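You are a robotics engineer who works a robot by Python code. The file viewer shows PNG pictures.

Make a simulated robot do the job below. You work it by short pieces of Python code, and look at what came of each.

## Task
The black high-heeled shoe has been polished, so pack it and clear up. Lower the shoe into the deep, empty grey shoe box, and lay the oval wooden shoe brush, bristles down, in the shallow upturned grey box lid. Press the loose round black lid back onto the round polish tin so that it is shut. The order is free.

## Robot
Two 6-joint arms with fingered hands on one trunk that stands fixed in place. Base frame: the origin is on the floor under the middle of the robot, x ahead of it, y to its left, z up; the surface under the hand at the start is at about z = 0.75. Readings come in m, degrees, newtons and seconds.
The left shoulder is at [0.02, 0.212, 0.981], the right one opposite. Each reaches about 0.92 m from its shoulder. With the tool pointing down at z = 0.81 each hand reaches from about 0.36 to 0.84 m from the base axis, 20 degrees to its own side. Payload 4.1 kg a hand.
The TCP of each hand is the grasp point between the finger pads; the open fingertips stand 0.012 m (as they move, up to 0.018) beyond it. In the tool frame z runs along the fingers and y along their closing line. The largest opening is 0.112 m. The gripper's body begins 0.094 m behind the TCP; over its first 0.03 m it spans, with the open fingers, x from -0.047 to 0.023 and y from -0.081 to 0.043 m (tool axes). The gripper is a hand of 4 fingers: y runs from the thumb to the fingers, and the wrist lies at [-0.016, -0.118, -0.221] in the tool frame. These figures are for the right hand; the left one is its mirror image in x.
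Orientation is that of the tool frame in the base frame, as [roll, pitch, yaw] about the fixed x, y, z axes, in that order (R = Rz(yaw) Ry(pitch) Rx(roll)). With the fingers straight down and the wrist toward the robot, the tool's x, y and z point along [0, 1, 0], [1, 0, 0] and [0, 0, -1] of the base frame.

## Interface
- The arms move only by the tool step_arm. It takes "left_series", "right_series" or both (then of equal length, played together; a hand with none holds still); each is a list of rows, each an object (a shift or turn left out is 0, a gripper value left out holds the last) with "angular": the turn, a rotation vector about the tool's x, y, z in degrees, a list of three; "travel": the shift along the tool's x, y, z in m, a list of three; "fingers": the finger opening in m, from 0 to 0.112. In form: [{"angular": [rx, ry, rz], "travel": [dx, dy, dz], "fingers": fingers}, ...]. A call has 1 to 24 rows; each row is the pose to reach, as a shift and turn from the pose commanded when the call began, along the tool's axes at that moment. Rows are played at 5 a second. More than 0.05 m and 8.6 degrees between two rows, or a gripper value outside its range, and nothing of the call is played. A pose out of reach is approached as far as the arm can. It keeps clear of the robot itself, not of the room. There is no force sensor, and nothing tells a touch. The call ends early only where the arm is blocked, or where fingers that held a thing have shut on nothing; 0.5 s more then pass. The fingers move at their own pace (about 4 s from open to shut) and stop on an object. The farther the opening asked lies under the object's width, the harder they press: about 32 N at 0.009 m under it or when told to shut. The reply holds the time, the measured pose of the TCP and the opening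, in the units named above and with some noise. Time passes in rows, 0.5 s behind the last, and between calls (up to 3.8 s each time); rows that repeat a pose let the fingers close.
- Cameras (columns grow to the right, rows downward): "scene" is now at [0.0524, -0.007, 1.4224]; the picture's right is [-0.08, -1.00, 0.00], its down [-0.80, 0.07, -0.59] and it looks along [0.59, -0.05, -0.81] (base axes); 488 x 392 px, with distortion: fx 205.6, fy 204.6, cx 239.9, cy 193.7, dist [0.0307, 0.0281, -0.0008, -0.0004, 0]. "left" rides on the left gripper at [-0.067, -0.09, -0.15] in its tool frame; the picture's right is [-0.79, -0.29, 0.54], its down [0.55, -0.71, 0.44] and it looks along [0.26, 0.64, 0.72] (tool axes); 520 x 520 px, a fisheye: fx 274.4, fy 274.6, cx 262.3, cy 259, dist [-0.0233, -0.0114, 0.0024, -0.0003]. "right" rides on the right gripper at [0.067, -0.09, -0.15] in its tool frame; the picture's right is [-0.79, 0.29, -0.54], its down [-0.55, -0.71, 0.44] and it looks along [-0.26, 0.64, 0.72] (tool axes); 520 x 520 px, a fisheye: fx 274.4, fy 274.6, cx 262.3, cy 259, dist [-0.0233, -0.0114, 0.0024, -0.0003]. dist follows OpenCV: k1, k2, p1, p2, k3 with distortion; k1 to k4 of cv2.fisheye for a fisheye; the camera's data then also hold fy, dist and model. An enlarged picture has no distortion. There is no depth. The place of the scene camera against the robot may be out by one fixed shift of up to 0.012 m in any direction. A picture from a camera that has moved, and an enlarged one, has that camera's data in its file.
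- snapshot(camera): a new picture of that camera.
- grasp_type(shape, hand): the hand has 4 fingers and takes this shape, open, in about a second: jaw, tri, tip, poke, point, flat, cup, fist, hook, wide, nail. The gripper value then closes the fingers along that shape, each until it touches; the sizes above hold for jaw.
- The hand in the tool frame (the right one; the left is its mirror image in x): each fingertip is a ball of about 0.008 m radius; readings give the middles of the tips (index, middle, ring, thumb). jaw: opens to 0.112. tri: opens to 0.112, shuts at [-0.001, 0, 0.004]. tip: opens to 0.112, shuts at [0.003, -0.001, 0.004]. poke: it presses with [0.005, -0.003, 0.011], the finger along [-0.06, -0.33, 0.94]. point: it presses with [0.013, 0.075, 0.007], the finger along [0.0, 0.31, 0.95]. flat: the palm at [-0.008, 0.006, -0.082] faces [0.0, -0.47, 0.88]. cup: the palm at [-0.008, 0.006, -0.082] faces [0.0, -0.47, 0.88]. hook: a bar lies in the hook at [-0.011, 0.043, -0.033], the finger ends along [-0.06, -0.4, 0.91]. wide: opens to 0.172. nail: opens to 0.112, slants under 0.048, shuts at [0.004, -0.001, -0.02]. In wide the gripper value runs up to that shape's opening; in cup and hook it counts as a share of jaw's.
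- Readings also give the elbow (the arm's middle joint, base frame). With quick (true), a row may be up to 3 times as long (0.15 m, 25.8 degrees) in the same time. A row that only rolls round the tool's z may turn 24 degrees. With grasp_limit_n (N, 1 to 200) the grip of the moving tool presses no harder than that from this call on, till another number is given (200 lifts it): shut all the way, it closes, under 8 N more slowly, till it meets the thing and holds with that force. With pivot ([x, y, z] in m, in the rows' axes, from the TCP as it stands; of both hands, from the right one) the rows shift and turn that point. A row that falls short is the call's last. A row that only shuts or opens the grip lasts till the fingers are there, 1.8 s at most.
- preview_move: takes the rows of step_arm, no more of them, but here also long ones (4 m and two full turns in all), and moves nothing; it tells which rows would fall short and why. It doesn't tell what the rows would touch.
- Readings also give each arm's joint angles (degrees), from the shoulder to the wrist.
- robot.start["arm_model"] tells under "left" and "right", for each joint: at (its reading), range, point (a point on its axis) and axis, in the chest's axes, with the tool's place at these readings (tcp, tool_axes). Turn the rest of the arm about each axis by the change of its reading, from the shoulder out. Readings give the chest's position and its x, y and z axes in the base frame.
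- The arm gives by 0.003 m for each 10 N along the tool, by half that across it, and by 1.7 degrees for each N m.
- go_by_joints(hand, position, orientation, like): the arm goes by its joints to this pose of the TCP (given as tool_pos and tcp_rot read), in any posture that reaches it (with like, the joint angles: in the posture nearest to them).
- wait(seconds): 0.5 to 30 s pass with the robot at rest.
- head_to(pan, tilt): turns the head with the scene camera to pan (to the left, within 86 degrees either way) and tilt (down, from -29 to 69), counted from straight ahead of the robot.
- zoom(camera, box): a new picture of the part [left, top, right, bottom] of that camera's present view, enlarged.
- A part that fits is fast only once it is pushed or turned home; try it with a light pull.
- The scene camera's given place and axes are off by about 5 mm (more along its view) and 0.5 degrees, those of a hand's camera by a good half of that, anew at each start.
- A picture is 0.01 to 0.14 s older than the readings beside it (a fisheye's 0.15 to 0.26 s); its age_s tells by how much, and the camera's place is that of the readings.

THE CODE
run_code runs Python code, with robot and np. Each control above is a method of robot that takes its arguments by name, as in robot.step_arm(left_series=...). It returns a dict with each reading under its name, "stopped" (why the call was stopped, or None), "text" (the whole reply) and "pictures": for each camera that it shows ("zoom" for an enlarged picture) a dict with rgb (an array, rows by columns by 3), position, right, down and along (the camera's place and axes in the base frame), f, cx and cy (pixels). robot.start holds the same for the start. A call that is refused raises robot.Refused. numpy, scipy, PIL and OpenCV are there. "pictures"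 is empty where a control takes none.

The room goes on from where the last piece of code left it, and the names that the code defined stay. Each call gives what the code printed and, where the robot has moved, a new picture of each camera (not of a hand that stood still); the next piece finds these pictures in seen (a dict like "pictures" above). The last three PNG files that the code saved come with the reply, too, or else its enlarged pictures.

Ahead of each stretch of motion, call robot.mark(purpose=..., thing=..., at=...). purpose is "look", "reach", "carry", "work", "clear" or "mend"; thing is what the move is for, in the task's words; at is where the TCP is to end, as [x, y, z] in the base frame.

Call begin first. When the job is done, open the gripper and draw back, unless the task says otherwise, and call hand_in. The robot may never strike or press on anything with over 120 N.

Request:
begin()

```text
The code runs in /workdir/runs/start0.
time_s: 0.0
left_tool_pos: [0.4304, 0.1742, 1.1157]
left_tcp_rot: [-180.0, 0.0, 93.2]
left_gripper_width: 0.1118
left_shape: jaw
left_fingertips: [[-0.0117, 0.0633, 0.005], [0.0115, 0.0648, 0.0038], [0.034, 0.0643, 0.0006], [0.0002, -0.0638, 0.0023]]
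left_joint angles: [-34.3, -0.3, 0.0, 116.0, -48.4, 52.2, 57.5]
left_elbow: [0.0488, 0.3213, 1.3376]
right_tool_pos: [0.5544, -0.1597, 1.0475]
right_tcp_rot: [-179.9, 0.1, 93.3]
right_gripper_width: 0.1119
right_shape: jaw
right_fingertips: [[0.0126, 0.063, 0.0043], [-0.0106, 0.0641, 0.0043], [-0.0342, 0.0636, 0.0002], [0.0001, -0.0638, 0.002]]
right_joint angles: [-22.2, 18.6, 0.0, 103.9, -48.9, 36.7, 47.1]
right_elbow: [0.1638, -0.2747, 1.3252]
chest position: [0.0003, -0.0004, 0.9799]
chest axes: [[1.0, 0.0, 0.0], [0.0, 1.0, 0.0], [0.0, 0.0, 1.0]]
head pan, tilt: [-4.9, 53.7]
at 0 s; pictures: scene, right, left
```

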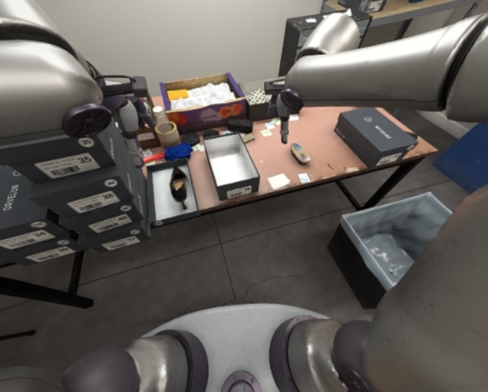

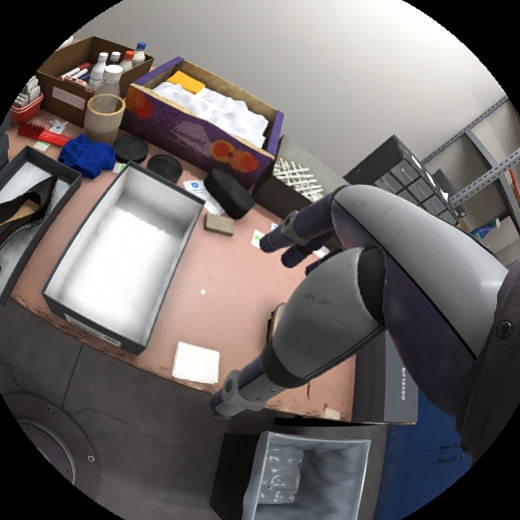

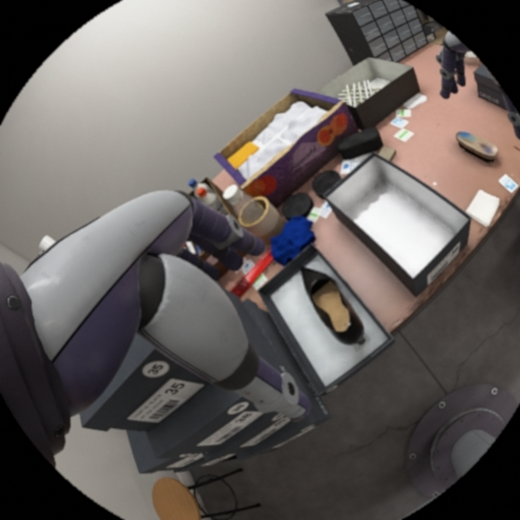

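```python
import cv2, json
from PIL import Image
print(robot.start.keys())
for k,v in robot.start['pictures'].items():
    print(k, {a:(b if a!='rgb' else b.shape) for a,b in v.items()})
print(json.dumps(robot.start['arm_model'],default=str))
Z={}
def zoom(cam,box,name):
    r=robot.zoom(camera=cam,box=box)
    p=r['pictures']['zoom']; Z[name]=p
    Image.fromarray(p['rgb']).save(name+'.png')
    print(name,{a:(b if a!='rgb' else b.shape) for a,b in p.items()})
    return p
zoom('scene',[130,110,270,235],'s1')
zoom('scene',[260,120,340,195],'s2')
zoom('right',[90,110,210,210],'r1')
```

```text
dict_keys(['stopped', 'text', 'time_s', 'left_tool_pos', 'left_tcp_rot', 'left_gripper_width', 'left_shape', 'left_fingertips', 'left_joint angles', 'left_elbow', 'right_tool_pos', 'right_tcp_rot', 'right_gripper_width', 'right_shape', 'right_fingertips', 'right_joint angles', 'right_elbow', 'chest position', 'chest axes', 'head pan, tilt', 'pictures', 'arm_model'])
scene {'position': array([ 0.0524, -0.007 ,  1.4224]), 'right': array([-0.0847, -0.9964,  0.    ]), 'down': array([-0.8029,  0.0683, -0.5922]), 'along': array([ 0.5901, -0.0502, -0.8058]), 'f': 205.6, 'cx': 239.9, 'cy': 193.7, 'fy': 204.6, 'dist': array([ 0.0307,  0.0281, -0.0008, -0.0004,  0.    ]), 'model': 'radial', 'age_s': 0.018, 'rgb': (392, 488, 3)}
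right {'position': array([ 0.4617, -0.0986,  1.1968]), 'right': array([ 0.3314, -0.7748,  0.5383]), 'down': array([-0.6775, -0.5925, -0.4358]), 'along': array([ 0.6566, -0.2203, -0.7214]), 'f': 274.4, 'cx': 262.3, 'cy': 259.0, 'fy': 274.6, 'dist': array([-0.0233, -0.0114,  0.0024, -0.0003]), 'model': 'fisheye', 'age_s': 0.195, 'rgb': (520, 520, 3)}
left {'position': array([0.3443, 0.1014, 1.2654]), 'right': array([-0.2415, -0.8077, -0.5379]), 'down': array([-0.7399,  0.512 , -0.4364]), 'along': array([ 0.6278,  0.2927, -0.7212]), 'f': 274.4, 'cx': 262.3, 'cy': 259.0, 'fy': 274.6, 'dist': array([-0.0233, -0.0114,  0.0024, -0.0003]), 'model': 'fisheye', 'age_s': 0.246, 'rgb': (520, 520, 3)}
{"left": {"at": [-34.29, -0.3, 0.0, 116.01, -48.39, 52.22, 57.48], "range": [[-129.0, 129.0], [-84.0, 118.0], [0.0, 0.0], [2.0, 147.0], [-164.0, 164.0], [-115.0, 115.0], [-172.0, 172.0]], "point": [[0.02, 0.1566, -0.1514], [0.02, 0.2119, 0.0], [0.0195, 0.2505, 0.1048], [0.0484, 0.3214, 0.3565], [0.1283, 0.2681, 0.3693], [0.3106, 0.1846, 0.3565], [0.3527, 0.187, 0.3005]], "axis": [[0.0, 0.3429, 0.9394], [0.5634, 0.7761, -0.2833], [0.0, 0.0, 0.0], [0.5634, 0.7761, -0.2833], [-0.7444, 0.6256, 0.2335], [0.6421, 0.5748, 0.5073], [-0.6008, -0.0337, 0.7987]], "slides": [false, false, false, false, false, false, false], "tcp": [0.4296, 0.1747, 0.1351], "tool_axes": [[-0.0563, 0.9984, -0.0002], [0.9984, 0.0563, -0.0001], [-0.0001, -0.0002, -1.0]]}, "right": {"at": [-22.19, 18.62, 0.0, 103.89, -48.91, 36.7, 47.13], "range": [[-129.0, 129.0], [-84.0, 118.0], [0.0, 0.0], [2.0, 147.0], [-164.0, 164.0], [-115.0, 115.0], [-172.0, 172.0]], "point": [[0.02, -0.1566, -0.1514], [0.02, -0.2119, 0.0], [0.053, -0.2356, 0.104], [0.1619, -0.2745, 0.3403], [0.2502, -0.2347, 0.3361], [0.4383, -0.1828, 0.2881], [0.4803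, -0.1804, 0.2322]], "axis": [[0.0, 0.3429, -0.9394], [-0.3776, 0.8698, 0.3175], [0.0, 0.0, 0.0], [-0.3776, 0.8698, 0.3175], [0.7808, 0.4834, -0.3957], [-0.6233, 0.6459, -0.4408], [0.6007, 0.0345, -0.7988]], "slides": [false, false, false, false, false, false, false], "tcp": [0.5553, -0.1595, 0.0667], "tool_axes": [[-0.057, 0.9984, 0.0002], [0.9984, 0.057, -0.0002], [-0.0002, 0.0002, -1.0]]}}
s1 {'position': array([ 0.0524, -0.007 ,  1.4224]), 'right': array([-0.0847, -0.9964,  0.    ]), 'down': array([-0.8029,  0.0683, -0.5922]), 'along': array([ 0.5901, -0.0502, -0.8058]), 'f': 644.8, 'cx': 366.9, 'cy': 261.6, 'age_s': 0.018, 'rgb': (392, 488, 3)}
s2 {'position': array([ 0.0524, -0.007 ,  1.4224]), 'right': array([-0.0847, -0.9964,  0.    ]), 'down': array([-0.8029,  0.0683, -0.5922]), 'along': array([ 0.5901, -0.0502, -0.8058]), 'f': 1073.5, 'cx': -67.5, 'cy': 384.6, 'age_s': 0.018, 'rgb': (392, 488, 3)}
r1 {'position': array([ 0.4617, -0.0986,  1.1968]), 'right': array([ 0.3314, -0.7748,  0.5383]), 'down': array([-0.6775, -0.5925, -0.4358]), 'along': array([ 0.6566, -0.2203, -0.7214]), 'f': 783.9, 'cx': 673.0, 'cy': 622.2, 'age_s': 0.195, 'rgb': (520, 520, 3)}
at 0 s; pictures: s1.png, s2.png, r1.png
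```

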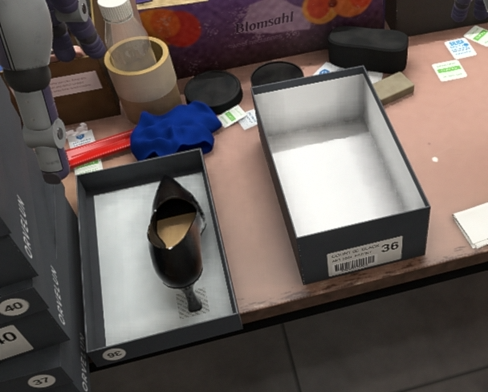

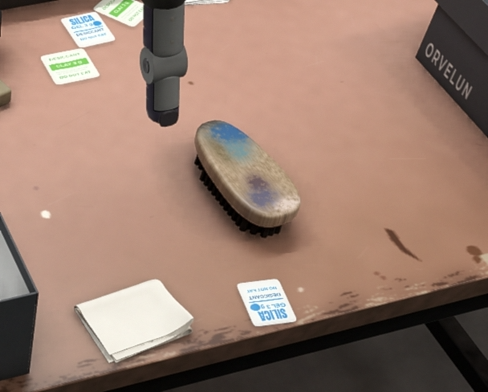

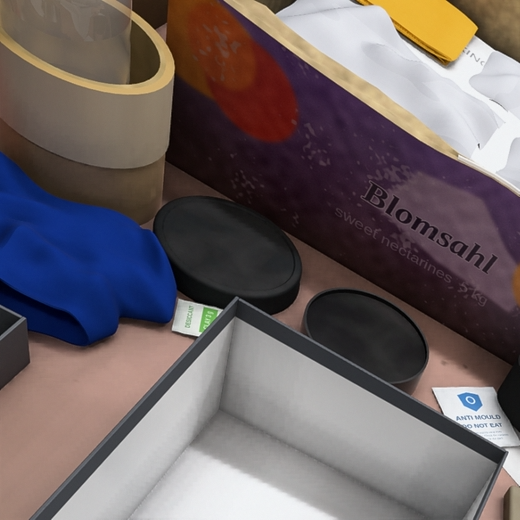

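```python
zoom('left',[270,160,360,240],'l1')
zoom('left',[250,235,410,400],'l2')
zoom('right',[0,140,110,310],'r2')
```

```text
l1 {'position': array([0.3443, 0.1014, 1.2654]), 'right': array([-0.2415, -0.8077, -0.5379]), 'down': array([-0.7399,  0.512 , -0.4364]), 'along': array([ 0.6278,  0.2927, -0.7212]), 'f': 1424.4, 'cx': -40.4, 'cy': 592.7, 'age_s': 0.246, 'rgb': (520, 520, 3)}
l2 {'position': array([0.3443, 0.1014, 1.2654]), 'right': array([-0.2415, -0.8077, -0.5379]), 'down': array([-0.7399,  0.512 , -0.4364]), 'along': array([ 0.6278,  0.2927, -0.7212]), 'f': 693.3, 'cx': 40.3, 'cy': 68.0, 'age_s': 0.246, 'rgb': (520, 520, 3)}
r2 {'position': array([ 0.4617, -0.0986,  1.1968]), 'right': array([ 0.3314, -0.7748,  0.5383]), 'down': array([-0.6775, -0.5925, -0.4358]), 'along': array([ 0.6566, -0.2203, -0.7214]), 'f': 458.9, 'cx': 809.2, 'cy': 374.1, 'age_s': 0.195, 'rgb': (520, 520, 3)}
at 0 s; pictures: l1.png, l2.png, r2.png
```

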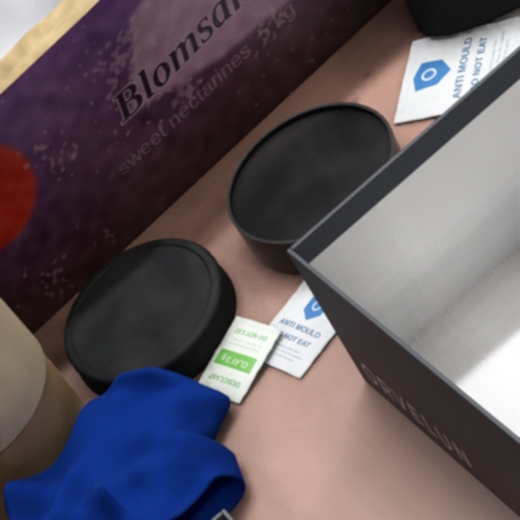

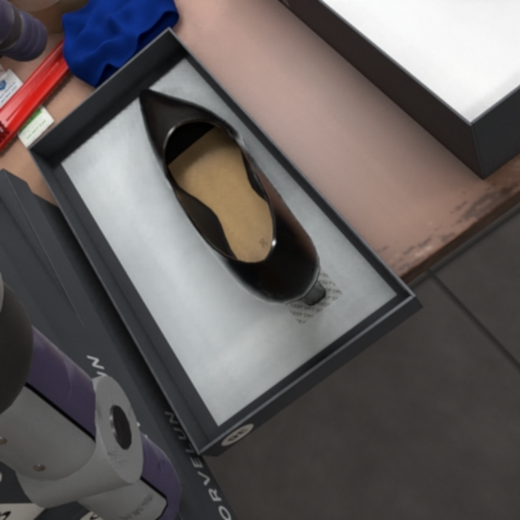

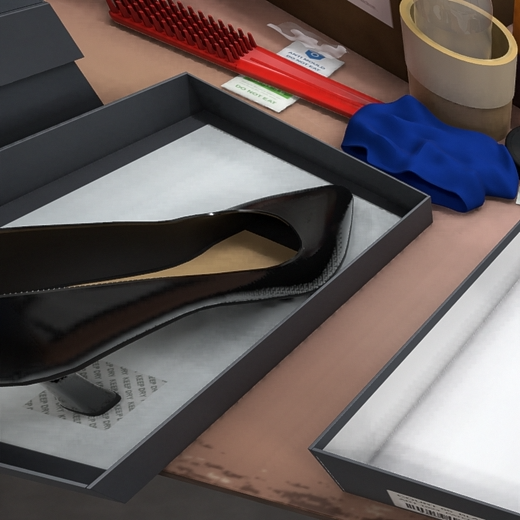

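```python
zoom('left',[440,115,515,180],'l3')
zoom('right',[30,150,230,365],'r3')
zoom('scene',[175,118,230,158],'s3')
```

```text
l3 {'position': array([0.3443, 0.1014, 1.2654]), 'right': array([-0.2415, -0.8077, -0.5379]), 'down': array([-0.7399,  0.512 , -0.4364]), 'along': array([ 0.6278,  0.2927, -0.7212]), 'f': 557.4, 'cx': -446.3, 'cy': 634.0, 'age_s': 0.246, 'rgb': (520, 520, 3)}
r3 {'position': array([ 0.4617, -0.0986,  1.1968]), 'right': array([ 0.3314, -0.7748,  0.5383]), 'down': array([-0.6775, -0.5925, -0.4358]), 'along': array([ 0.6566, -0.2203, -0.7214]), 'f': 432.7, 'cx': 567.4, 'cy': 264.2, 'age_s': 0.195, 'rgb': (520, 520, 3)}
s3 {'position': array([ 0.0524, -0.007 ,  1.4224]), 'right': array([-0.0847, -0.9964,  0.    ]), 'down': array([-0.8029,  0.0683, -0.5922]), 'along': array([ 0.5901, -0.0502, -0.8058]), 'f': 1834.7, 'cx': 575.8, 'cy': 692.6, 'age_s': 0.018, 'rgb': (392, 488, 3)}
at 0 s; pictures: l3.png, r3.png, s3.png
```

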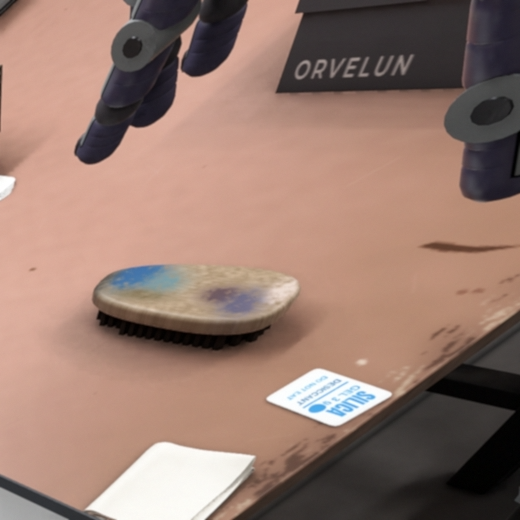

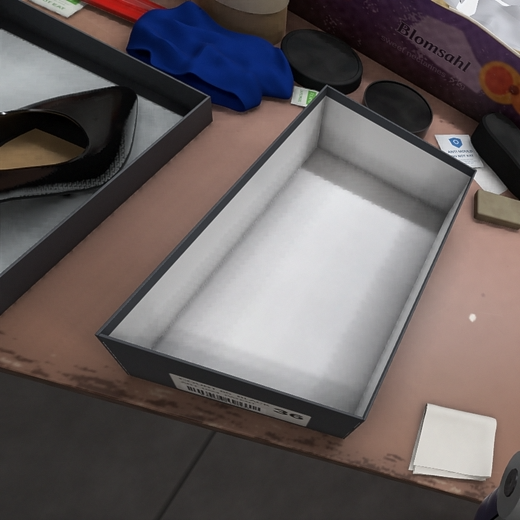

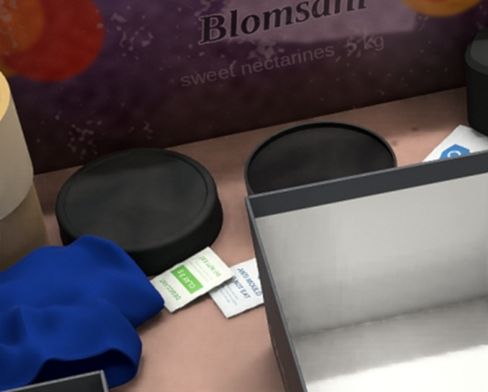

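```python
np.set_printoptions(precision=4,suppress=True,linewidth=150)
from scipy.spatial.transform import Rotation as Rot
from scipy.optimize import least_squares
def ray(p,uv):
    if isinstance(p,str): p=Z[p]
    u,v=uv
    if 'dist' in p and p.get('model') in('fisheye','radial'):
        K=np.array([[p['f'],0,p['cx']],[0,p['fy'],p['cy']],[0,0,1]],float)
        pt=np.array([[[u,v]]],float)
        if p['model']=='fisheye': q=cv2.fisheye.undistortPoints(pt,K,np.array(p['dist'],float))
        else: q=cv2.undistortPoints(pt,K,np.array(p['dist'],float))
        x,y=q[0,0]
    else:
        x=(u-p['cx'])/p['f']; y=(v-p['cy'])/p.get('fy',p['f'])
    d=np.array(p['along'])+x*np.array(p['right'])+y*np.array(p['down'])
    return np.array(p['position'],float),d/np.linalg.norm(d)
def proj(p,P):
    if isinstance(p,str): p=Z[p]
    P=np.atleast_2d(np.array(P,float))-p['position']
    c=np.stack([P@p['right'],P@p['down'],P@p['along']],1)
    if 'dist' in p and p.get('model') in('fisheye','radial'):
        K=np.array([[p['f'],0,p['cx']],[0,p['fy'],p['cy']],[0,0,1]],float)
        if p['model']=='fisheye':
            q,_=cv2.fisheye.projectPoints(c[None],np.zeros(3),np.zeros(3),K,np.array(p['dist'],float)); return q.reshape(-1,2)
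        q,_=cv2.projectPoints(c,np.zeros(3),np.zeros(3),K,np.array(p['dist'],float)); return q.reshape(-1,2)
    return np.stack([p['cx']+p['f']*c[:,0]/c[:,2],p['cy']+p.get('fy',p['f'])*c[:,1]/c[:,2]],1)
def onz(p,uv,z):
    o,d=ray(p,uv); return o+d*(z-o[2])/d[2]
def tri(*obs):
    A=np.zeros((3,3));b=np.zeros(3);rs=[]
    for p,uv in obs:
        o,d=ray(p,uv);M=np.eye(3)-np.outer(d,d);A+=M;b+=M@o;rs.append((o,M))
    X=np.linalg.solve(A,b)
    return X,np.array([np.linalg.norm(M@(X-o)) for o,M in rs])
pts={
'box far left top':[('s1',(252,87)),('r1',(237,297)),('l1',(288,250)),('s3',(245,197))],
'box far right top':[('s1',(364,66)),('r1',(507,450))],
'box near left top':[('s1',(297,238)),('r3',(96,334)),('l2',(472,124))],
'box near right top':[('s1',(431,206)),('r3',(364,421))],
'box near left bot':[('s1',(304,283)),('l2',(484,178))],
'box near right bot':[('s1',(425,256)),('r3',(345,438))],
'lid far left':[('s1',(77,175)),('r2',(186,73)),('l2',(28,148))],
'lid far right':[('s1',(201,149)),('r2',(430,195)),('l2',(170,28))],
'lid near left':[('s1',(86,353)),('l2',(199,450))],
'lid near right':[('s1',(239,314)),('l2',(414,295)),('r2',(88,489))],
'shoe toe':[('s1',(168,176)),('l2',(142,90)),('r2',(350,190))],
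'heel tip':[('s1',(194,308)),('l2',(315,297)),('r2',(100,405))],
'white dot':[('s2',(45,214)),('r3',(472,317))],
'silica':[('s2',(266,303)),('l3',(329,397))],
'napkin corner':[('s2',(157,279)),('l3',(254,455)),('r3',(496,419))],
'napkin corner2':[('s2',(75,307)),('l3',(162,442)),('r3',(427,404))],
'clay corner':[('s3',(208,247)),('l1',(236,316))],
'clay corner2':[('s3',(171,313)),('l1',(240,403)),('r1',(172,331))],
}
for k,v in pts.items(): print(k,*tri(*v))
```

```text
box far left top [0.7691 0.0895 0.8552] [0.0041 0.0021 0.0069 0.0034]
box far right top [ 0.7852 -0.0657  0.8719] [0.0005 0.0005]
box near left top [0.5073 0.0348 0.8504] [0.0033 0.0014 0.0045]
box near right top [ 0.5372 -0.121   0.8607] [0.0015 0.0015]
box near left bot [0.5016 0.0354 0.7704] [0.004 0.004]
box near right bot [ 0.5414 -0.1223  0.7585] [0.0013 0.0013]
lid far left [0.6895 0.3302 0.7891] [0.0033 0.0015 0.003 ]
lid far right [0.7235 0.1674 0.7907] [0.0036 0.002  0.0054]
lid near left [0.4163 0.2719 0.7915] [0.0002 0.0002]
lid near right [0.4527 0.109  0.7878] [0.0031 0.0038 0.0009]
shoe toe [0.6968 0.216  0.7685] [0.0041 0.0048 0.0016]
heel tip [0.4874 0.1678 0.7506] [0.0038 0.0057 0.003 ]
white dot [ 0.6989 -0.1571  0.7734] [0.0008 0.0008]
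silica [ 0.5887 -0.3186  0.7603] [0.007 0.007]
napkin corner [ 0.5756 -0.2195  0.8173] [0.0034 0.0284 0.0259]
napkin corner2 [ 0.5647 -0.1607  0.8375] [0.0198 0.0175 0.0129]
clay corner [0.8074 0.1216 0.7959] [0.0041 0.0041]
clay corner2 [0.7995 0.1435 0.7576] [0.0046 0.0053 0.0017]
at 0 s; pictures: none, as the robot has not moved
```

```python
def zoomq(cam,box):
    return robot.zoom(camera=cam,box=[int(b) for b in box])['pictures']['zoom']
def tiles(cam,x0,y0,x1,y1,w,h):
    T=[]
    for y in range(y0,y1,int(h*0.8)):
        for x in range(x0,x1,int(w*0.8)):
            W=488 if cam=='scene' else 520; H=392 if cam=='scene' else 520
            xx=min(x,W-w);yy=min(y,H-h)
            try: T.append(zoomq(cam,[xx,yy,xx+w,yy+h]))
            except Exception as e: print(x,y,e)
    return T
def ortho(T,xr,yr,z,res):
    xs=np.arange(xr[1],xr[0],-res); ys=np.arange(yr[1],yr[0],-res)
    X,Y=np.meshgrid(xs,ys,indexing='ij')
    P=np.stack([X.ravel(),Y.ravel(),np.full(X.size,z)],1)
    out=np.zeros(X.shape+(3,),np.uint8); best=np.full(X.shape,0.0)
    for p in T:
        uv=proj(p,P).reshape(X.shape+(2,)).astype(np.float32)
        H,W=p['rgb'].shape[:2]
        m=np.minimum(np.minimum(uv[...,0],W-1-uv[...,0]),np.minimum(uv[...,1],H-1-uv[...,1]))
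        im=cv2.remap(p['rgb'],uv[...,0],uv[...,1],cv2.INTER_CUBIC)
        s=m>best; out[s]=im[s]; best[s]=m[s]
    return out
import time
t=time.time()
TS=tiles('scene',100,80,350,240,80,64)
TR=tiles('right',0,60,330,420,100,100)
TL=tiles('left',200,80,520,420,100,100)
print(len(TS),len(TR),len(TL),time.time()-t)
def grid(im,xr,yr,res,step=0.05):
    im=im.copy()
    for x in np.arange(np.ceil(xr[0]/step)*step,xr[1],step):
        r=int(round((xr[1]-x)/res)); cv2.line(im,(0,r),(8,r),(255,255,0),1); cv2.putText(im,'%.2f'%x,(10,r+4),0,0.4,(255,255,0),1)
        for y in np.arange(np.ceil(yr[0]/step)*step,yr[1],step):
            c=int(round((yr[1]-y)/res)); cv2.drawMarker(im,(c,r),(0,255,255),cv2.MARKER_CROSS,5,1)
    for y in np.arange(np.ceil(yr[0]/step)*step,yr[1],step):
        c=int(round((yr[1]-y)/res)); cv2.putText(im,'%.2f'%y,(c-15,12),0,0.4,(255,255,0),1)
    return im
xr=(0.35,1.0);yr=(-0.45,0.45);res=0.0007
for n,T in(('S',TS),('R',TR),('L',TL)):
    Image.fromarray(grid(ortho(T,xr,yr,0.75,res),xr,yr,res)).save('o'+n+'.png')
```

```text
16 25 20 63.84088444709778
at 0 s; pictures: oS.png, oR.png, oL.png
```

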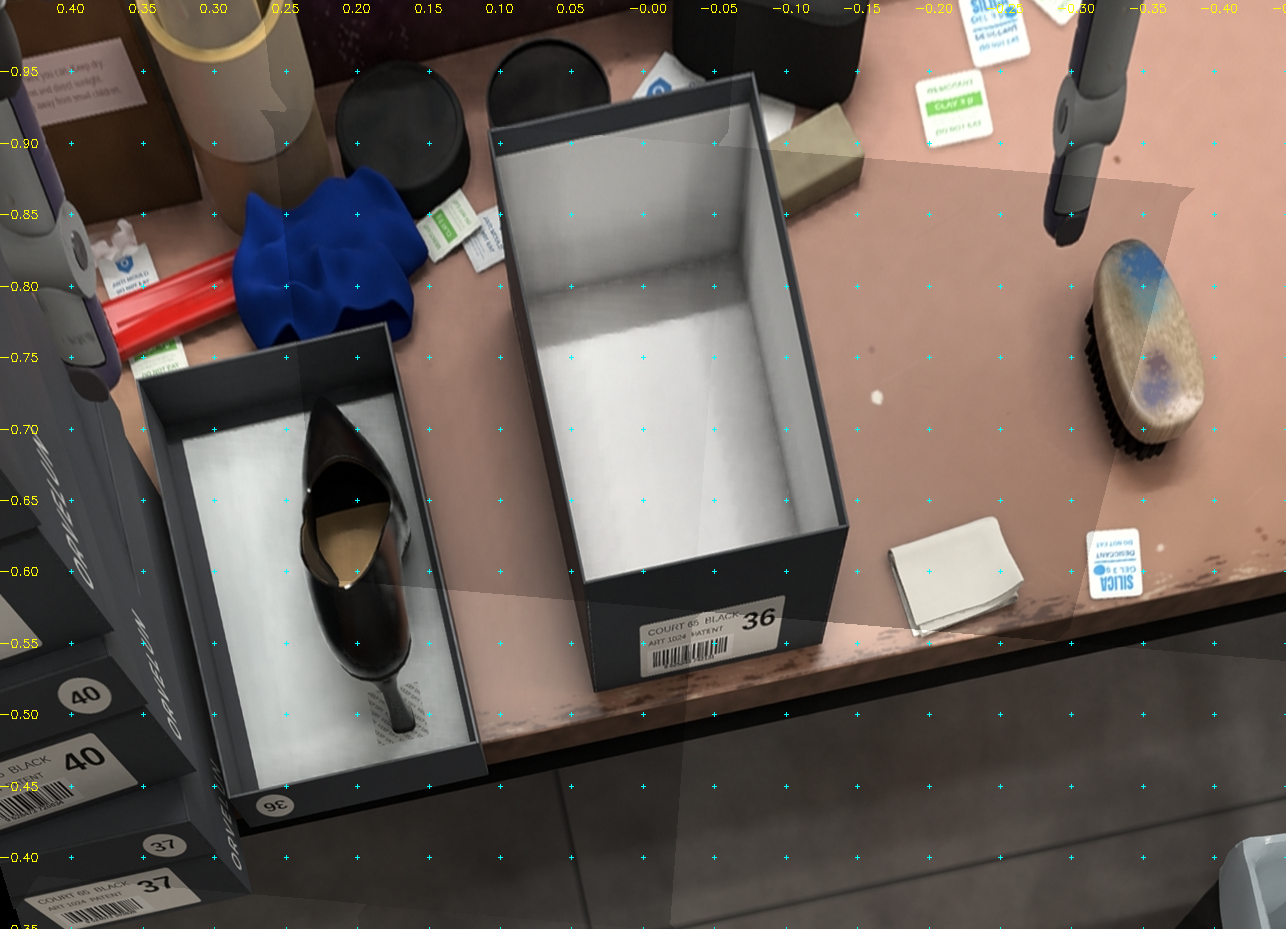

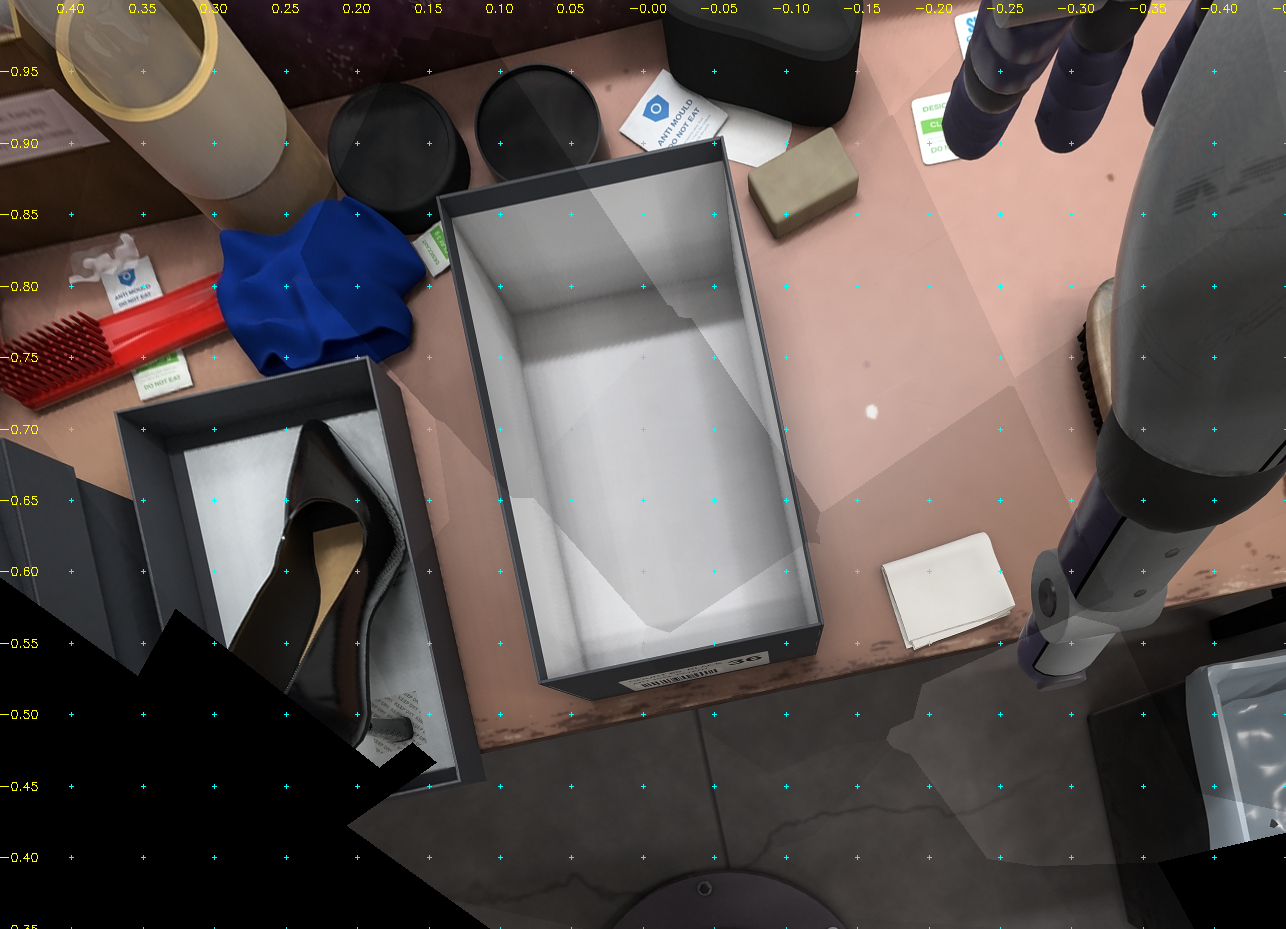

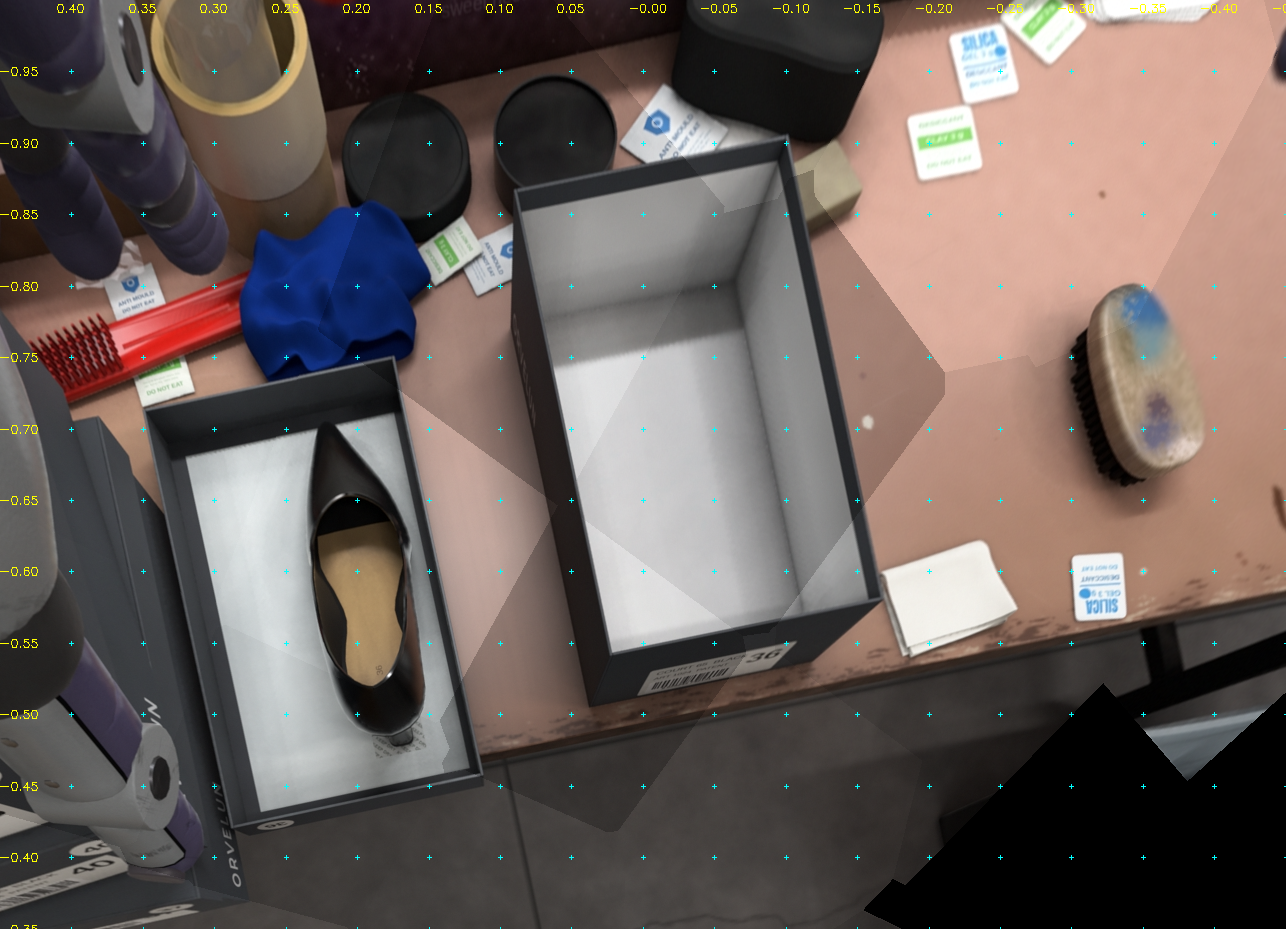

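```python
C0={'S':TS[0],'R':TR[0],'L':TL[0]}
def oray(c,uv):
    P=np.array([1.0-uv[1]*0.0007,0.45-uv[0]*0.0007,0.75]);o=np.array(C0[c]['position']);d=P-o;return o,d/np.linalg.norm(d)
OB={
'wd':(0,dict(S=(877,397),R=(871.5,411.5),L=(867.5,422.5))),
'dd':(0,dict(S=(872,350),R=(866.5,365),L=(863,376))),
'bd':(0,dict(S=(1117,159),R=(1110.5,177),L=(1102,194))),
'wd2':(0,dict(S=(1160,548),L=(1143,571))),
'sil':(0.003,dict(S=(1099,570),L=(1085,593.5))),
'clay':(0.003,dict(S=(954,104),L=(944,139.5))),
'paper':(0.003,dict(S=(183,441),R=(184,451),L=(186,458))),
'aml':(0.002,dict(S=(125,263),R=(127,275),L=(131,283))),
'amr':(0.002,dict(R=(656,108),L=(657,123))),
'cc':(0.002,dict(S=(435,261),R=(434,275),L=(437,285))),
'bfl':(None,dict(S=(488,130),R=(437,198),L=(514,188))),
'bfr':(None,dict(S=(754,73),R=(723,137),L=(788,135))),
'bnl':(None,dict(S=(584,583),R=(539,684),L=(610,656))),
'bnr':(None,dict(S=(849,526),R=(823,625),L=(882,599))),
'lfl':(None,dict(S=(136,380),R=(115,412),L=(145,409))),
'lfr':(None,dict(S=(386,323),R=(368,357),L=(395,357))),
'lnr':(None,dict(S=(480,742),R=(459,781),L=(482,774))),
'bnlb':(0,dict(S=(595,692),L=(590,706),R=(592,701))),
'bnrb':(0,dict(S=(823,642),R=(817,654))),
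}
names=list(OB)
def unpack(x):
    cal={c:(x[6*i:6*i+3],x[6*i+3:6*i+6]) for i,c in enumerate('SRL')}
    return cal,x[18],x[19:].reshape(-1,3)
def resid(x):
    cal,zt,P=unpack(x);r=[]
    for n,p in zip(names,P):
        h,ob=OB[n]
        for c,uv in ob.items():
            o,d=oray(c,uv);o=o+cal[c][0];d=Rot.from_rotvec(cal[c][1]).apply(d)
            r+=list(np.cross(d,p-o)/0.0006)
        if h is not None: r.append((p[2]-zt-h)/0.001)
    I={n:i for i,n in enumerate(names)}
    for a,b in(('bfl','bfr'),('bfl','bnl'),('bnl','bnr'),('lfl','lfr'),('lfr','lnr')): r.append((P[I[a],2]-P[I[b],2])/0.0005)
    for a,b in(('bnl','bnlb'),('bnr','bnrb')): r+=list((P[I[a],:2]-P[I[b],:2])/0.001)
    r+=list(cal['S'][0]/0.007)+list(cal['S'][1]/np.radians(0.4))
    for c in 'RL': r+=list(cal[c][0]/0.0025)+list(cal[c][1]/np.radians(0.25))
    r.append((zt-0.75)/0.005)
    return np.array(r)
x0=np.concatenate([np.zeros(18),[0.75],np.tile([0.7,0,0.76],len(names))])
s=least_squares(resid,x0);cal,zt,P=unpack(s.x)
print(s.cost,len(s.fun)-len(x0),zt)
for c in cal: print(c,cal[c][0],np.degrees(cal[c][1]))
cov=np.linalg.inv(s.jac.T@s.jac);sd=np.sqrt(np.diag(cov))
for i,(n,p) in enumerate(zip(names,P)): print(n,p,sd[19+3*i:22+3*i])
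W=dict(zip(names,P))
zoom('scene',[0,90,200,280],'s4')
zoom('left',[60,260,340,500],'l4')
zoom('scene',[155,155,205,220],'s5')
```

```text
13.62448161192972 120 0.7507142077618111
S [ 0.0012  0.004  -0.0077] [ 0.1776  0.2175 -0.3109]
R [ 0.0004 -0.0007 -0.0005] [0.1761 0.2917 0.0127]
L [-0.0005  0.0001  0.0013] [-0.1338 -0.2063  0.1317]
wd [ 0.7083 -0.1588  0.7507] [0.0036 0.0026 0.004 ]
dd [ 0.7407 -0.1555  0.7508] [0.0038 0.0026 0.004 ]
bd [ 0.8704 -0.3244  0.7506] [0.005  0.0038 0.004 ]
wd2 [ 0.6039 -0.353   0.7505] [0.0031 0.0038 0.004 ]
sil [ 0.5865 -0.3096  0.7536] [0.003  0.0034 0.004 ]
clay [ 0.9052 -0.2114  0.7534] [0.0053 0.0032 0.004 ]
paper [0.68   0.3187 0.7532] [0.0035 0.0035 0.0039]
aml [0.8025 0.358  0.7528] [0.0044 0.0039 0.004 ]
amr [ 0.9166 -0.0097  0.7529] [0.0053 0.0025 0.004 ]
cc [0.8019 0.1444 0.7529] [0.0043 0.0026 0.0039]
bfl [0.7744 0.0923 0.8452] [0.004  0.0024 0.0033]
bfr [ 0.8064 -0.065   0.8453] [0.0042 0.0023 0.0033]
bnl [0.507  0.0367 0.8451] [0.0023 0.002  0.0032]
bnr [ 0.5397 -0.1198  0.8451] [0.0024 0.0022 0.0033]
lfl [0.6899 0.3327 0.7855] [0.0036 0.0036 0.0037]
lfr [0.7249 0.1692 0.7856] [0.0037 0.0026 0.0037]
lnr [0.452  0.1107 0.7856] [0.0022 0.0022 0.0037]
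bnlb [0.5074 0.0363 0.7508] [0.0023 0.0021 0.0039]
bnrb [ 0.54   -0.1207  0.7512] [0.0025 0.0023 0.0039]
s4 {'position': array([ 0.0524, -0.007 ,  1.4224]), 'right': array([-0.0847, -0.9964,  0.    ]), 'down': array([-0.8029,  0.0683, -0.5922]), 'along': array([ 0.5901, -0.0502, -0.8058]), 'f': 426.0, 'cx': 496.2, 'cy': 213.2, 'age_s': 0.018, 'rgb': (392, 488, 3)}
l4 {'position': array([0.3443, 0.1014, 1.2654]), 'right': array([-0.2415, -0.8077, -0.5379]), 'down': array([-0.7399,  0.512 , -0.4364]), 'along': array([ 0.6278,  0.2927, -0.7212]), 'f': 202.1, 'cx': 433.1, 'cy': 86.5, 'age_s': 0.246, 'rgb': (520, 520, 3)}
s5 {'position': array([ 0.0524, -0.007 ,  1.4224]), 'right': array([-0.0847, -0.9964,  0.    ]), 'down': array([-0.8029,  0.0683, -0.5922]), 'along': array([ 0.5901, -0.0502, -0.8058]), 'f': 1235.7, 'cx': 602.0, 'cy': 232.9, 'age_s': 0.018, 'rgb': (392, 488, 3)}
at 0 s; pictures: s4.png, l4.png, s5.png
```

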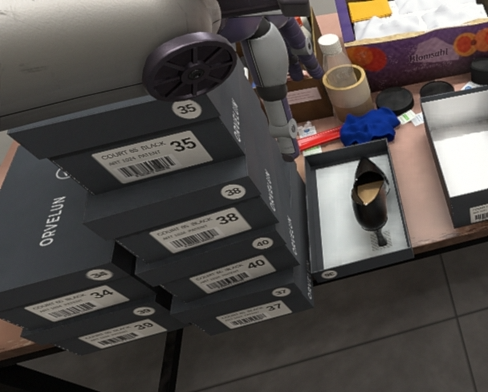

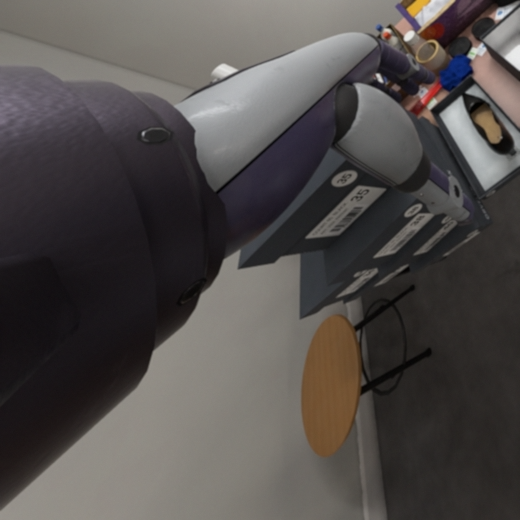

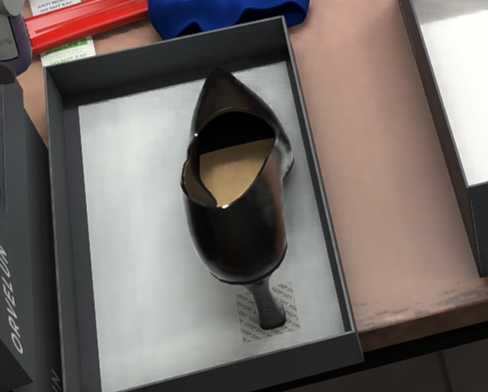

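```python
def Rof(rpy): return Rot.from_euler('xyz',rpy,degrees=True).as_matrix()
# calibrations kept in each camera's own axes
CAL={}
for c,nm in (('S','scene'),('R','right'),('L','left')):
    p=C0[c];M=np.stack([p['right'],p['down'],p['along']],1)
    CAL[nm]=(M.T@cal[c][0],M.T@cal[c][1])
def fix(p,nm):
    q=dict(p);M=np.stack([p['right'],p['down'],p['along']],1)
    q['position']=np.array(p['position'])+M@CAL[nm][0]
    M2=M@Rot.from_rotvec(CAL[nm][1]).as_matrix()
    q['right'],q['down'],q['along']=M2.T
    return q
ZR=dict(Z)
def F(n): return fix(Z[n],{'s':'scene','r':'right','l':'left'}[n[0]])
def triF(*obs): return tri(*[(F(n),uv) for n,uv in obs])
def up(name,k=2,g=0.55,out=None):
    im=Z[name]['rgb'].astype(float)/255
    im=(im**g*255).astype(np.uint8)
    im=cv2.resize(im,None,fx=k,fy=k,interpolation=cv2.INTER_CUBIC)
    if out: Image.fromarray(im).save(out)
    return im
for n in('r1','l1','s3'): up(n,2,0.5,n+'u.png')
for k,v in {'toe':[('s5',(218,68)),('l2',(142,90)),('r2',(350,190))],
'heeltip':[('s5',(273,322)),('l2',(315,297)),('r2',(100,402))],
'heel top back':[('s5',(223,207)),('l2',(260,262))],
'throat':[('s5',(232,111)),('l2',(183,122)),('r2',(285,218))],
'insole L':[('s5',(200,153)),('l2',(168,164))],
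'36 label':[('s4',(329,274)),('l2',(237,434))],
'35 label':[('s4',(186,110)),('l4',(344,179))],
'38 label':[('s4',(232,191)),('l4',(412,210))],
'B':[('r1',(372,195)),('l1',(127,103)),('s3',(210,30))],
}.items(): print(k,*triF(*v))
```

```text
toe [0.6983 0.219  0.7631] [0.0007 0.0004 0.0006]
heeltip [0.4871 0.1695 0.7469] [0.0007 0.0028 0.0021]
heel top back [0.4761 0.1679 0.8822] [0.0015 0.0015]
throat [0.6311 0.1948 0.7925] [0.0022 0.0025 0.0019]
insole L [0.6223 0.225  0.7601] [0.0003 0.0003]
36 label [0.4213 0.2511 0.7688] [0. 0.]
35 label [0.4266 0.286  1.1231] [0.0005 0.0005]
38 label [0.3959 0.2785 1.0269] [0.0001 0.0001]
B [0.9435 0.1171 0.8236] [0.0005 0.0007 0.0002]
at 0 s; pictures: r1u.png, l1u.png, s3u.png
```

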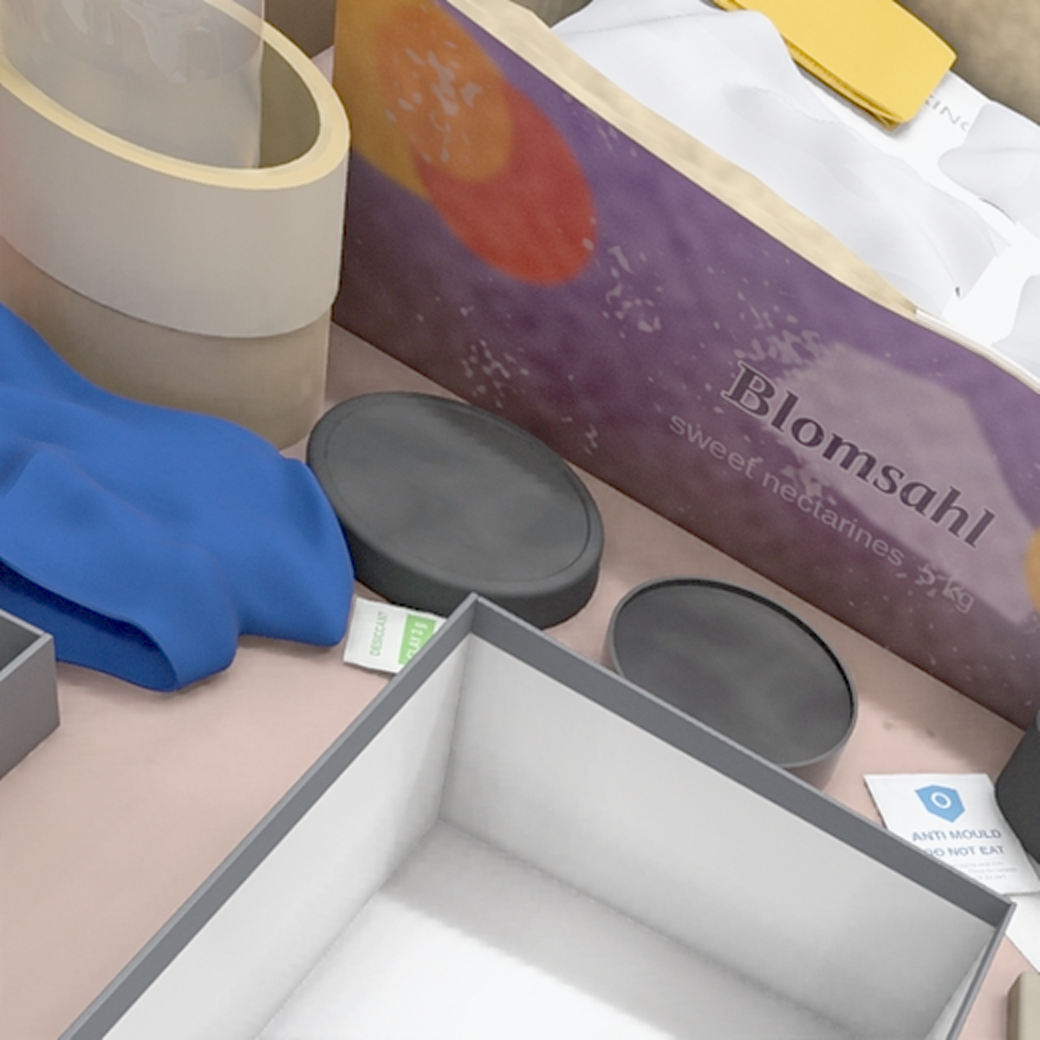

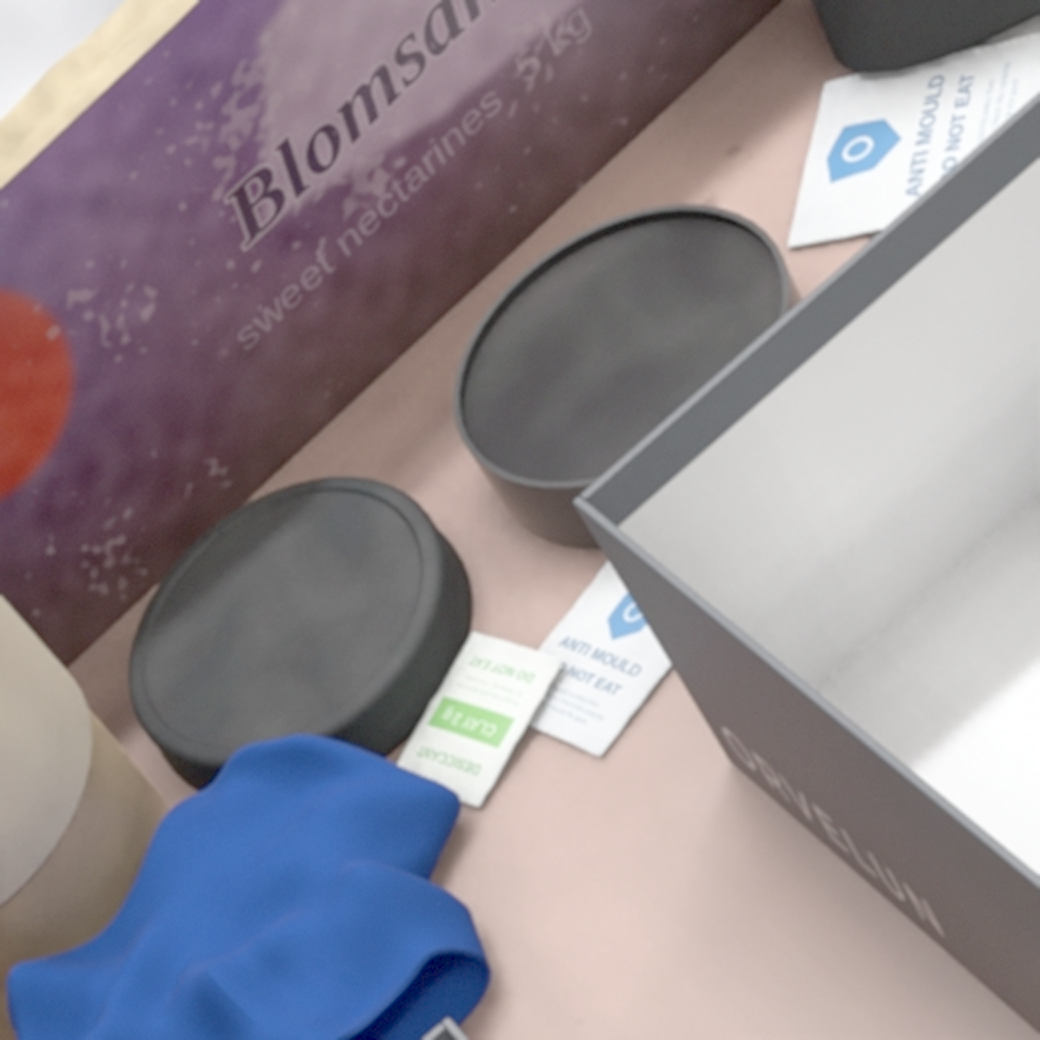

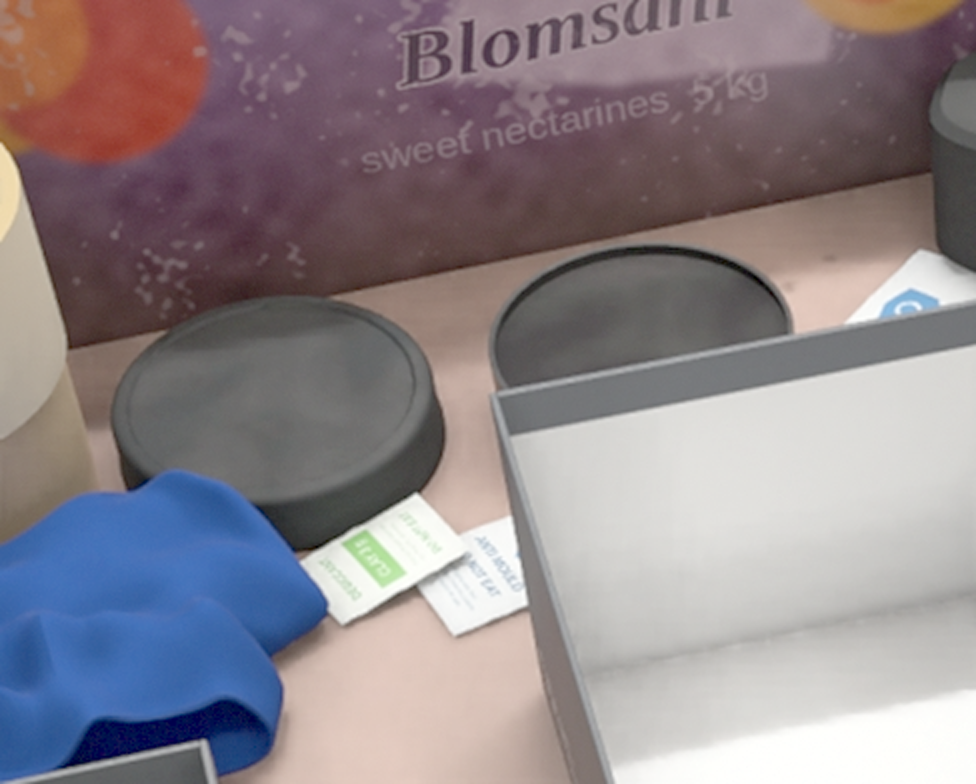

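```python
def h(uv,k=2): return ((uv[0]+.5)/k-.5,(uv[1]+.5)/k-.5)
def fitc(obs,z=None,x0=(0.88,0.1,0.04,0.77),k=2):
    def f(x):
        zz=x[3] if z is None else z
        return [np.linalg.norm(onz(F(n) if isinstance(n,str) else n,h(uv,k),zz)[:2]-x[:2])-x[2] for n,l in obs for uv in l]
    s=least_squares(f,x0); return s.x,np.abs(s.fun).max()
tin_obs=[('r1',[(609,635),(625,597),(680,577),(760,600),(830,655),(857,715),(835,757),(790,768),(620,672)]),
('l1',[(455,400),(480,325),(560,248),(680,206),(750,220),(789,285),(480,463),(540,487)]),
('s3',[(490,345),(520,290),(640,244),(740,265),(792,320)])]
print('tin top',fitc(tin_obs))
print('tin bottom',[onz(F('l1'),h(uv),0.751) for uv in[(520,530),(580,547)]])
lid_obs=[('r1',[(328,460),(345,422),(400,405),(480,425),(560,485),(583,535),(550,575),(500,581),(420,560),(350,505)]),
('l1',[(145,665),(180,585),(260,510),(340,488),(400,515),(422,575),(385,660),(310,722),(190,743)]),
('s3',[(130,415),(170,345),(280,305),(380,330),(414,385),(380,445),(270,484)])]
print('lid inner ring',fitc(lid_obs))
print('lid bottom',fitc([('r1',[(598,580),(580,612),(545,628),(360,582),(400,605)]),('l1',[(471,610),(455,670),(390,755),(195,787),(165,760)]),('s3',[(445,435),(420,490),(310,548),(125,480)])],z=0.751))
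print('lid far outline',fitc([('r1',[(307,455),(330,410),(400,392),(480,410),(570,470),(603,535)]),('l1',[(131,660),(170,575),(250,503),(330,478),(400,492)]),('s3',[(111,420),(160,335),(280,296),(380,317)])],z=0.769))
print('crate bottom',[onz(F(n),h(uv),0.751) for n,uv in[('r1',(335,322)),('r1',(1020,722)),('l1',(70,665)),('l1',(780,3)),('s3',(70,348)),('s3',(925,175))]])
print('cloth peak',triF(('r1',h((295,460))),('l1',h((310,735))),('s3',h((180,470)))))
print('cloth right',triF(('r1',h((345,635))),('l1',h((458,805))),('s3',h((327,608)))))
print('tape top',fitc([('r1',[(350,130),(335,168),(260,189),(150,168),(50,120),(0,80),(300,55),(220,2)]),('s1',[(210,110),(260,74),(330,90),(336,115),(280,152),(225,143)])],x0=(0.85,0.25,0.04,0.85)))
zoom('right',[110,50,300,200],'r4');zoom('scene',[140,70,260,150],'s6');zoom('left',[205,80,360,235],'l5')

AM=robot.start['arm_model'];CH=np.array(robot.start['chest position'])
def fk(hand,q,full=False):
    m=AM[hand];R=np.eye(3);t=np.zeros(3);pts=[]
    for i in range(7):
        a=np.array(m['axis'][i]);p=np.array(m['point'][i]);pts.append(R@p+t+CH)
        if not a.any(): continue
        Ri=Rot.from_rotvec(a/np.linalg.norm(a)*np.radians(q[i]-m['at'][i])).as_matrix()
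        t=t+R@(p-Ri@p);R=R@Ri
    P=R@np.array(m['tcp'])+t+CH;RR=R@np.array(m['tool_axes']).T
    return (P,RR,np.array(pts)) if full else (P,RR)
IDX=[0,1,3,4,5,6]
def ik(hand,P,R,q0):
    rg=np.array(AM[hand]['range'])[IDX]
    def ex(x): q=np.zeros(7);q[IDX]=x;return q
    def f(x):
        p,r=fk(hand,ex(x));return np.concatenate([p-P,0.2*Rot.from_matrix(r@R.T).as_rotvec()])
    s=least_squares(f,np.clip(np.array(q0,float)[IDX],rg[:,0]+.01,rg[:,1]-.01),bounds=(rg[:,0],rg[:,1]),max_nfev=60)
    return ex(s.x),np.linalg.norm(s.fun)
def Rt(yaw,tx=0,ty=0):
    # tool down, tool y heading = yaw (deg), then turn about own x, y
    return Rof([180,0,90+yaw])@Rot.from_euler('XY',[tx,ty],degrees=True).as_matrix()
qL=robot.start['left_joint angles'];qR=robot.start['right_joint angles']
print(fk('left',qL),Rt(3.2))
```

```text
tin top (array([0.8808, 0.0633, 0.0411, 0.7759]), np.float64(0.0022838109906827275))
tin bottom [array([0.8725, 0.1048, 0.751 ]), array([0.8561, 0.0951, 0.751 ])]
lid inner ring (array([0.874 , 0.1636, 0.0374, 0.7701]), np.float64(0.0030679231493028897))
lid bottom (array([0.8768, 0.1647, 0.0443, 0.77  ]), np.float64(0.0008436785308465478))
lid far outline (array([0.8749, 0.1642, 0.0427, 0.77  ]), np.float64(0.0006763259258439971))
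crate bottom [array([0.9198, 0.2457, 0.751 ]), array([ 0.9834, -0.0085,  0.751 ]), array([0.9251, 0.2226, 0.751 ]), array([ 0.982 , -0.0191,  0.751 ]), array([0.9245, 0.2266, 0.751 ]), array([ 0.9813, -0.018 ,  0.751 ])]
cloth peak (array([0.8062, 0.1716, 0.8028]), array([0.0039, 0.0059, 0.0055]))
cloth right (array([0.8062, 0.1497, 0.754 ]), array([0.0021, 0.0019, 0.0005]))
tape top (array([0.8593, 0.256 , 0.0446, 0.8456]), np.float64(0.0034688447811101336))
r4 {'position': array([ 0.4617, -0.0986,  1.1968]), 'right': array([ 0.3314, -0.7748,  0.5383]), 'down': array([-0.6775, -0.5925, -0.4358]), 'along': array([ 0.6566, -0.2203, -0.7214]), 'f': 499.5, 'cx': 430.7, 'cy': 610.1, 'age_s': 0.195, 'rgb': (520, 520, 3)}
s6 {'position': array([ 0.0524, -0.007 ,  1.4224]), 'right': array([-0.0847, -0.9964,  0.    ]), 'down': array([-0.8029,  0.0683, -0.5922]), 'along': array([ 0.5901, -0.0502, -0.8058]), 'f': 844.4, 'cx': 405.4, 'cy': 535.8, 'age_s': 0.018, 'rgb': (392, 488, 3)}
l5 {'position': array([0.3443, 0.1014, 1.2654]), 'right': array([-0.2415, -0.8077, -0.5379]), 'down': array([-0.7399,  0.512 , -0.4364]), 'along': array([ 0.6278,  0.2927, -0.7212]), 'f': 703.8, 'cx': 190.4, 'cy': 581.5, 'age_s': 0.246, 'rgb': (520, 520, 3)}
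(array([0.43  , 0.1742, 1.1151]), array([[-0.0562,  0.9984,  0.0004],
       [ 0.9984,  0.0562, -0.0006],
       [-0.0006,  0.0004, -1.    ]])) [[-0.0558  0.9984  0.    ]
 [ 0.9984  0.0558  0.    ]
 [-0.      0.     -1.    ]]
at 0 s; pictures: r4.png, s6.png, l5.png
```

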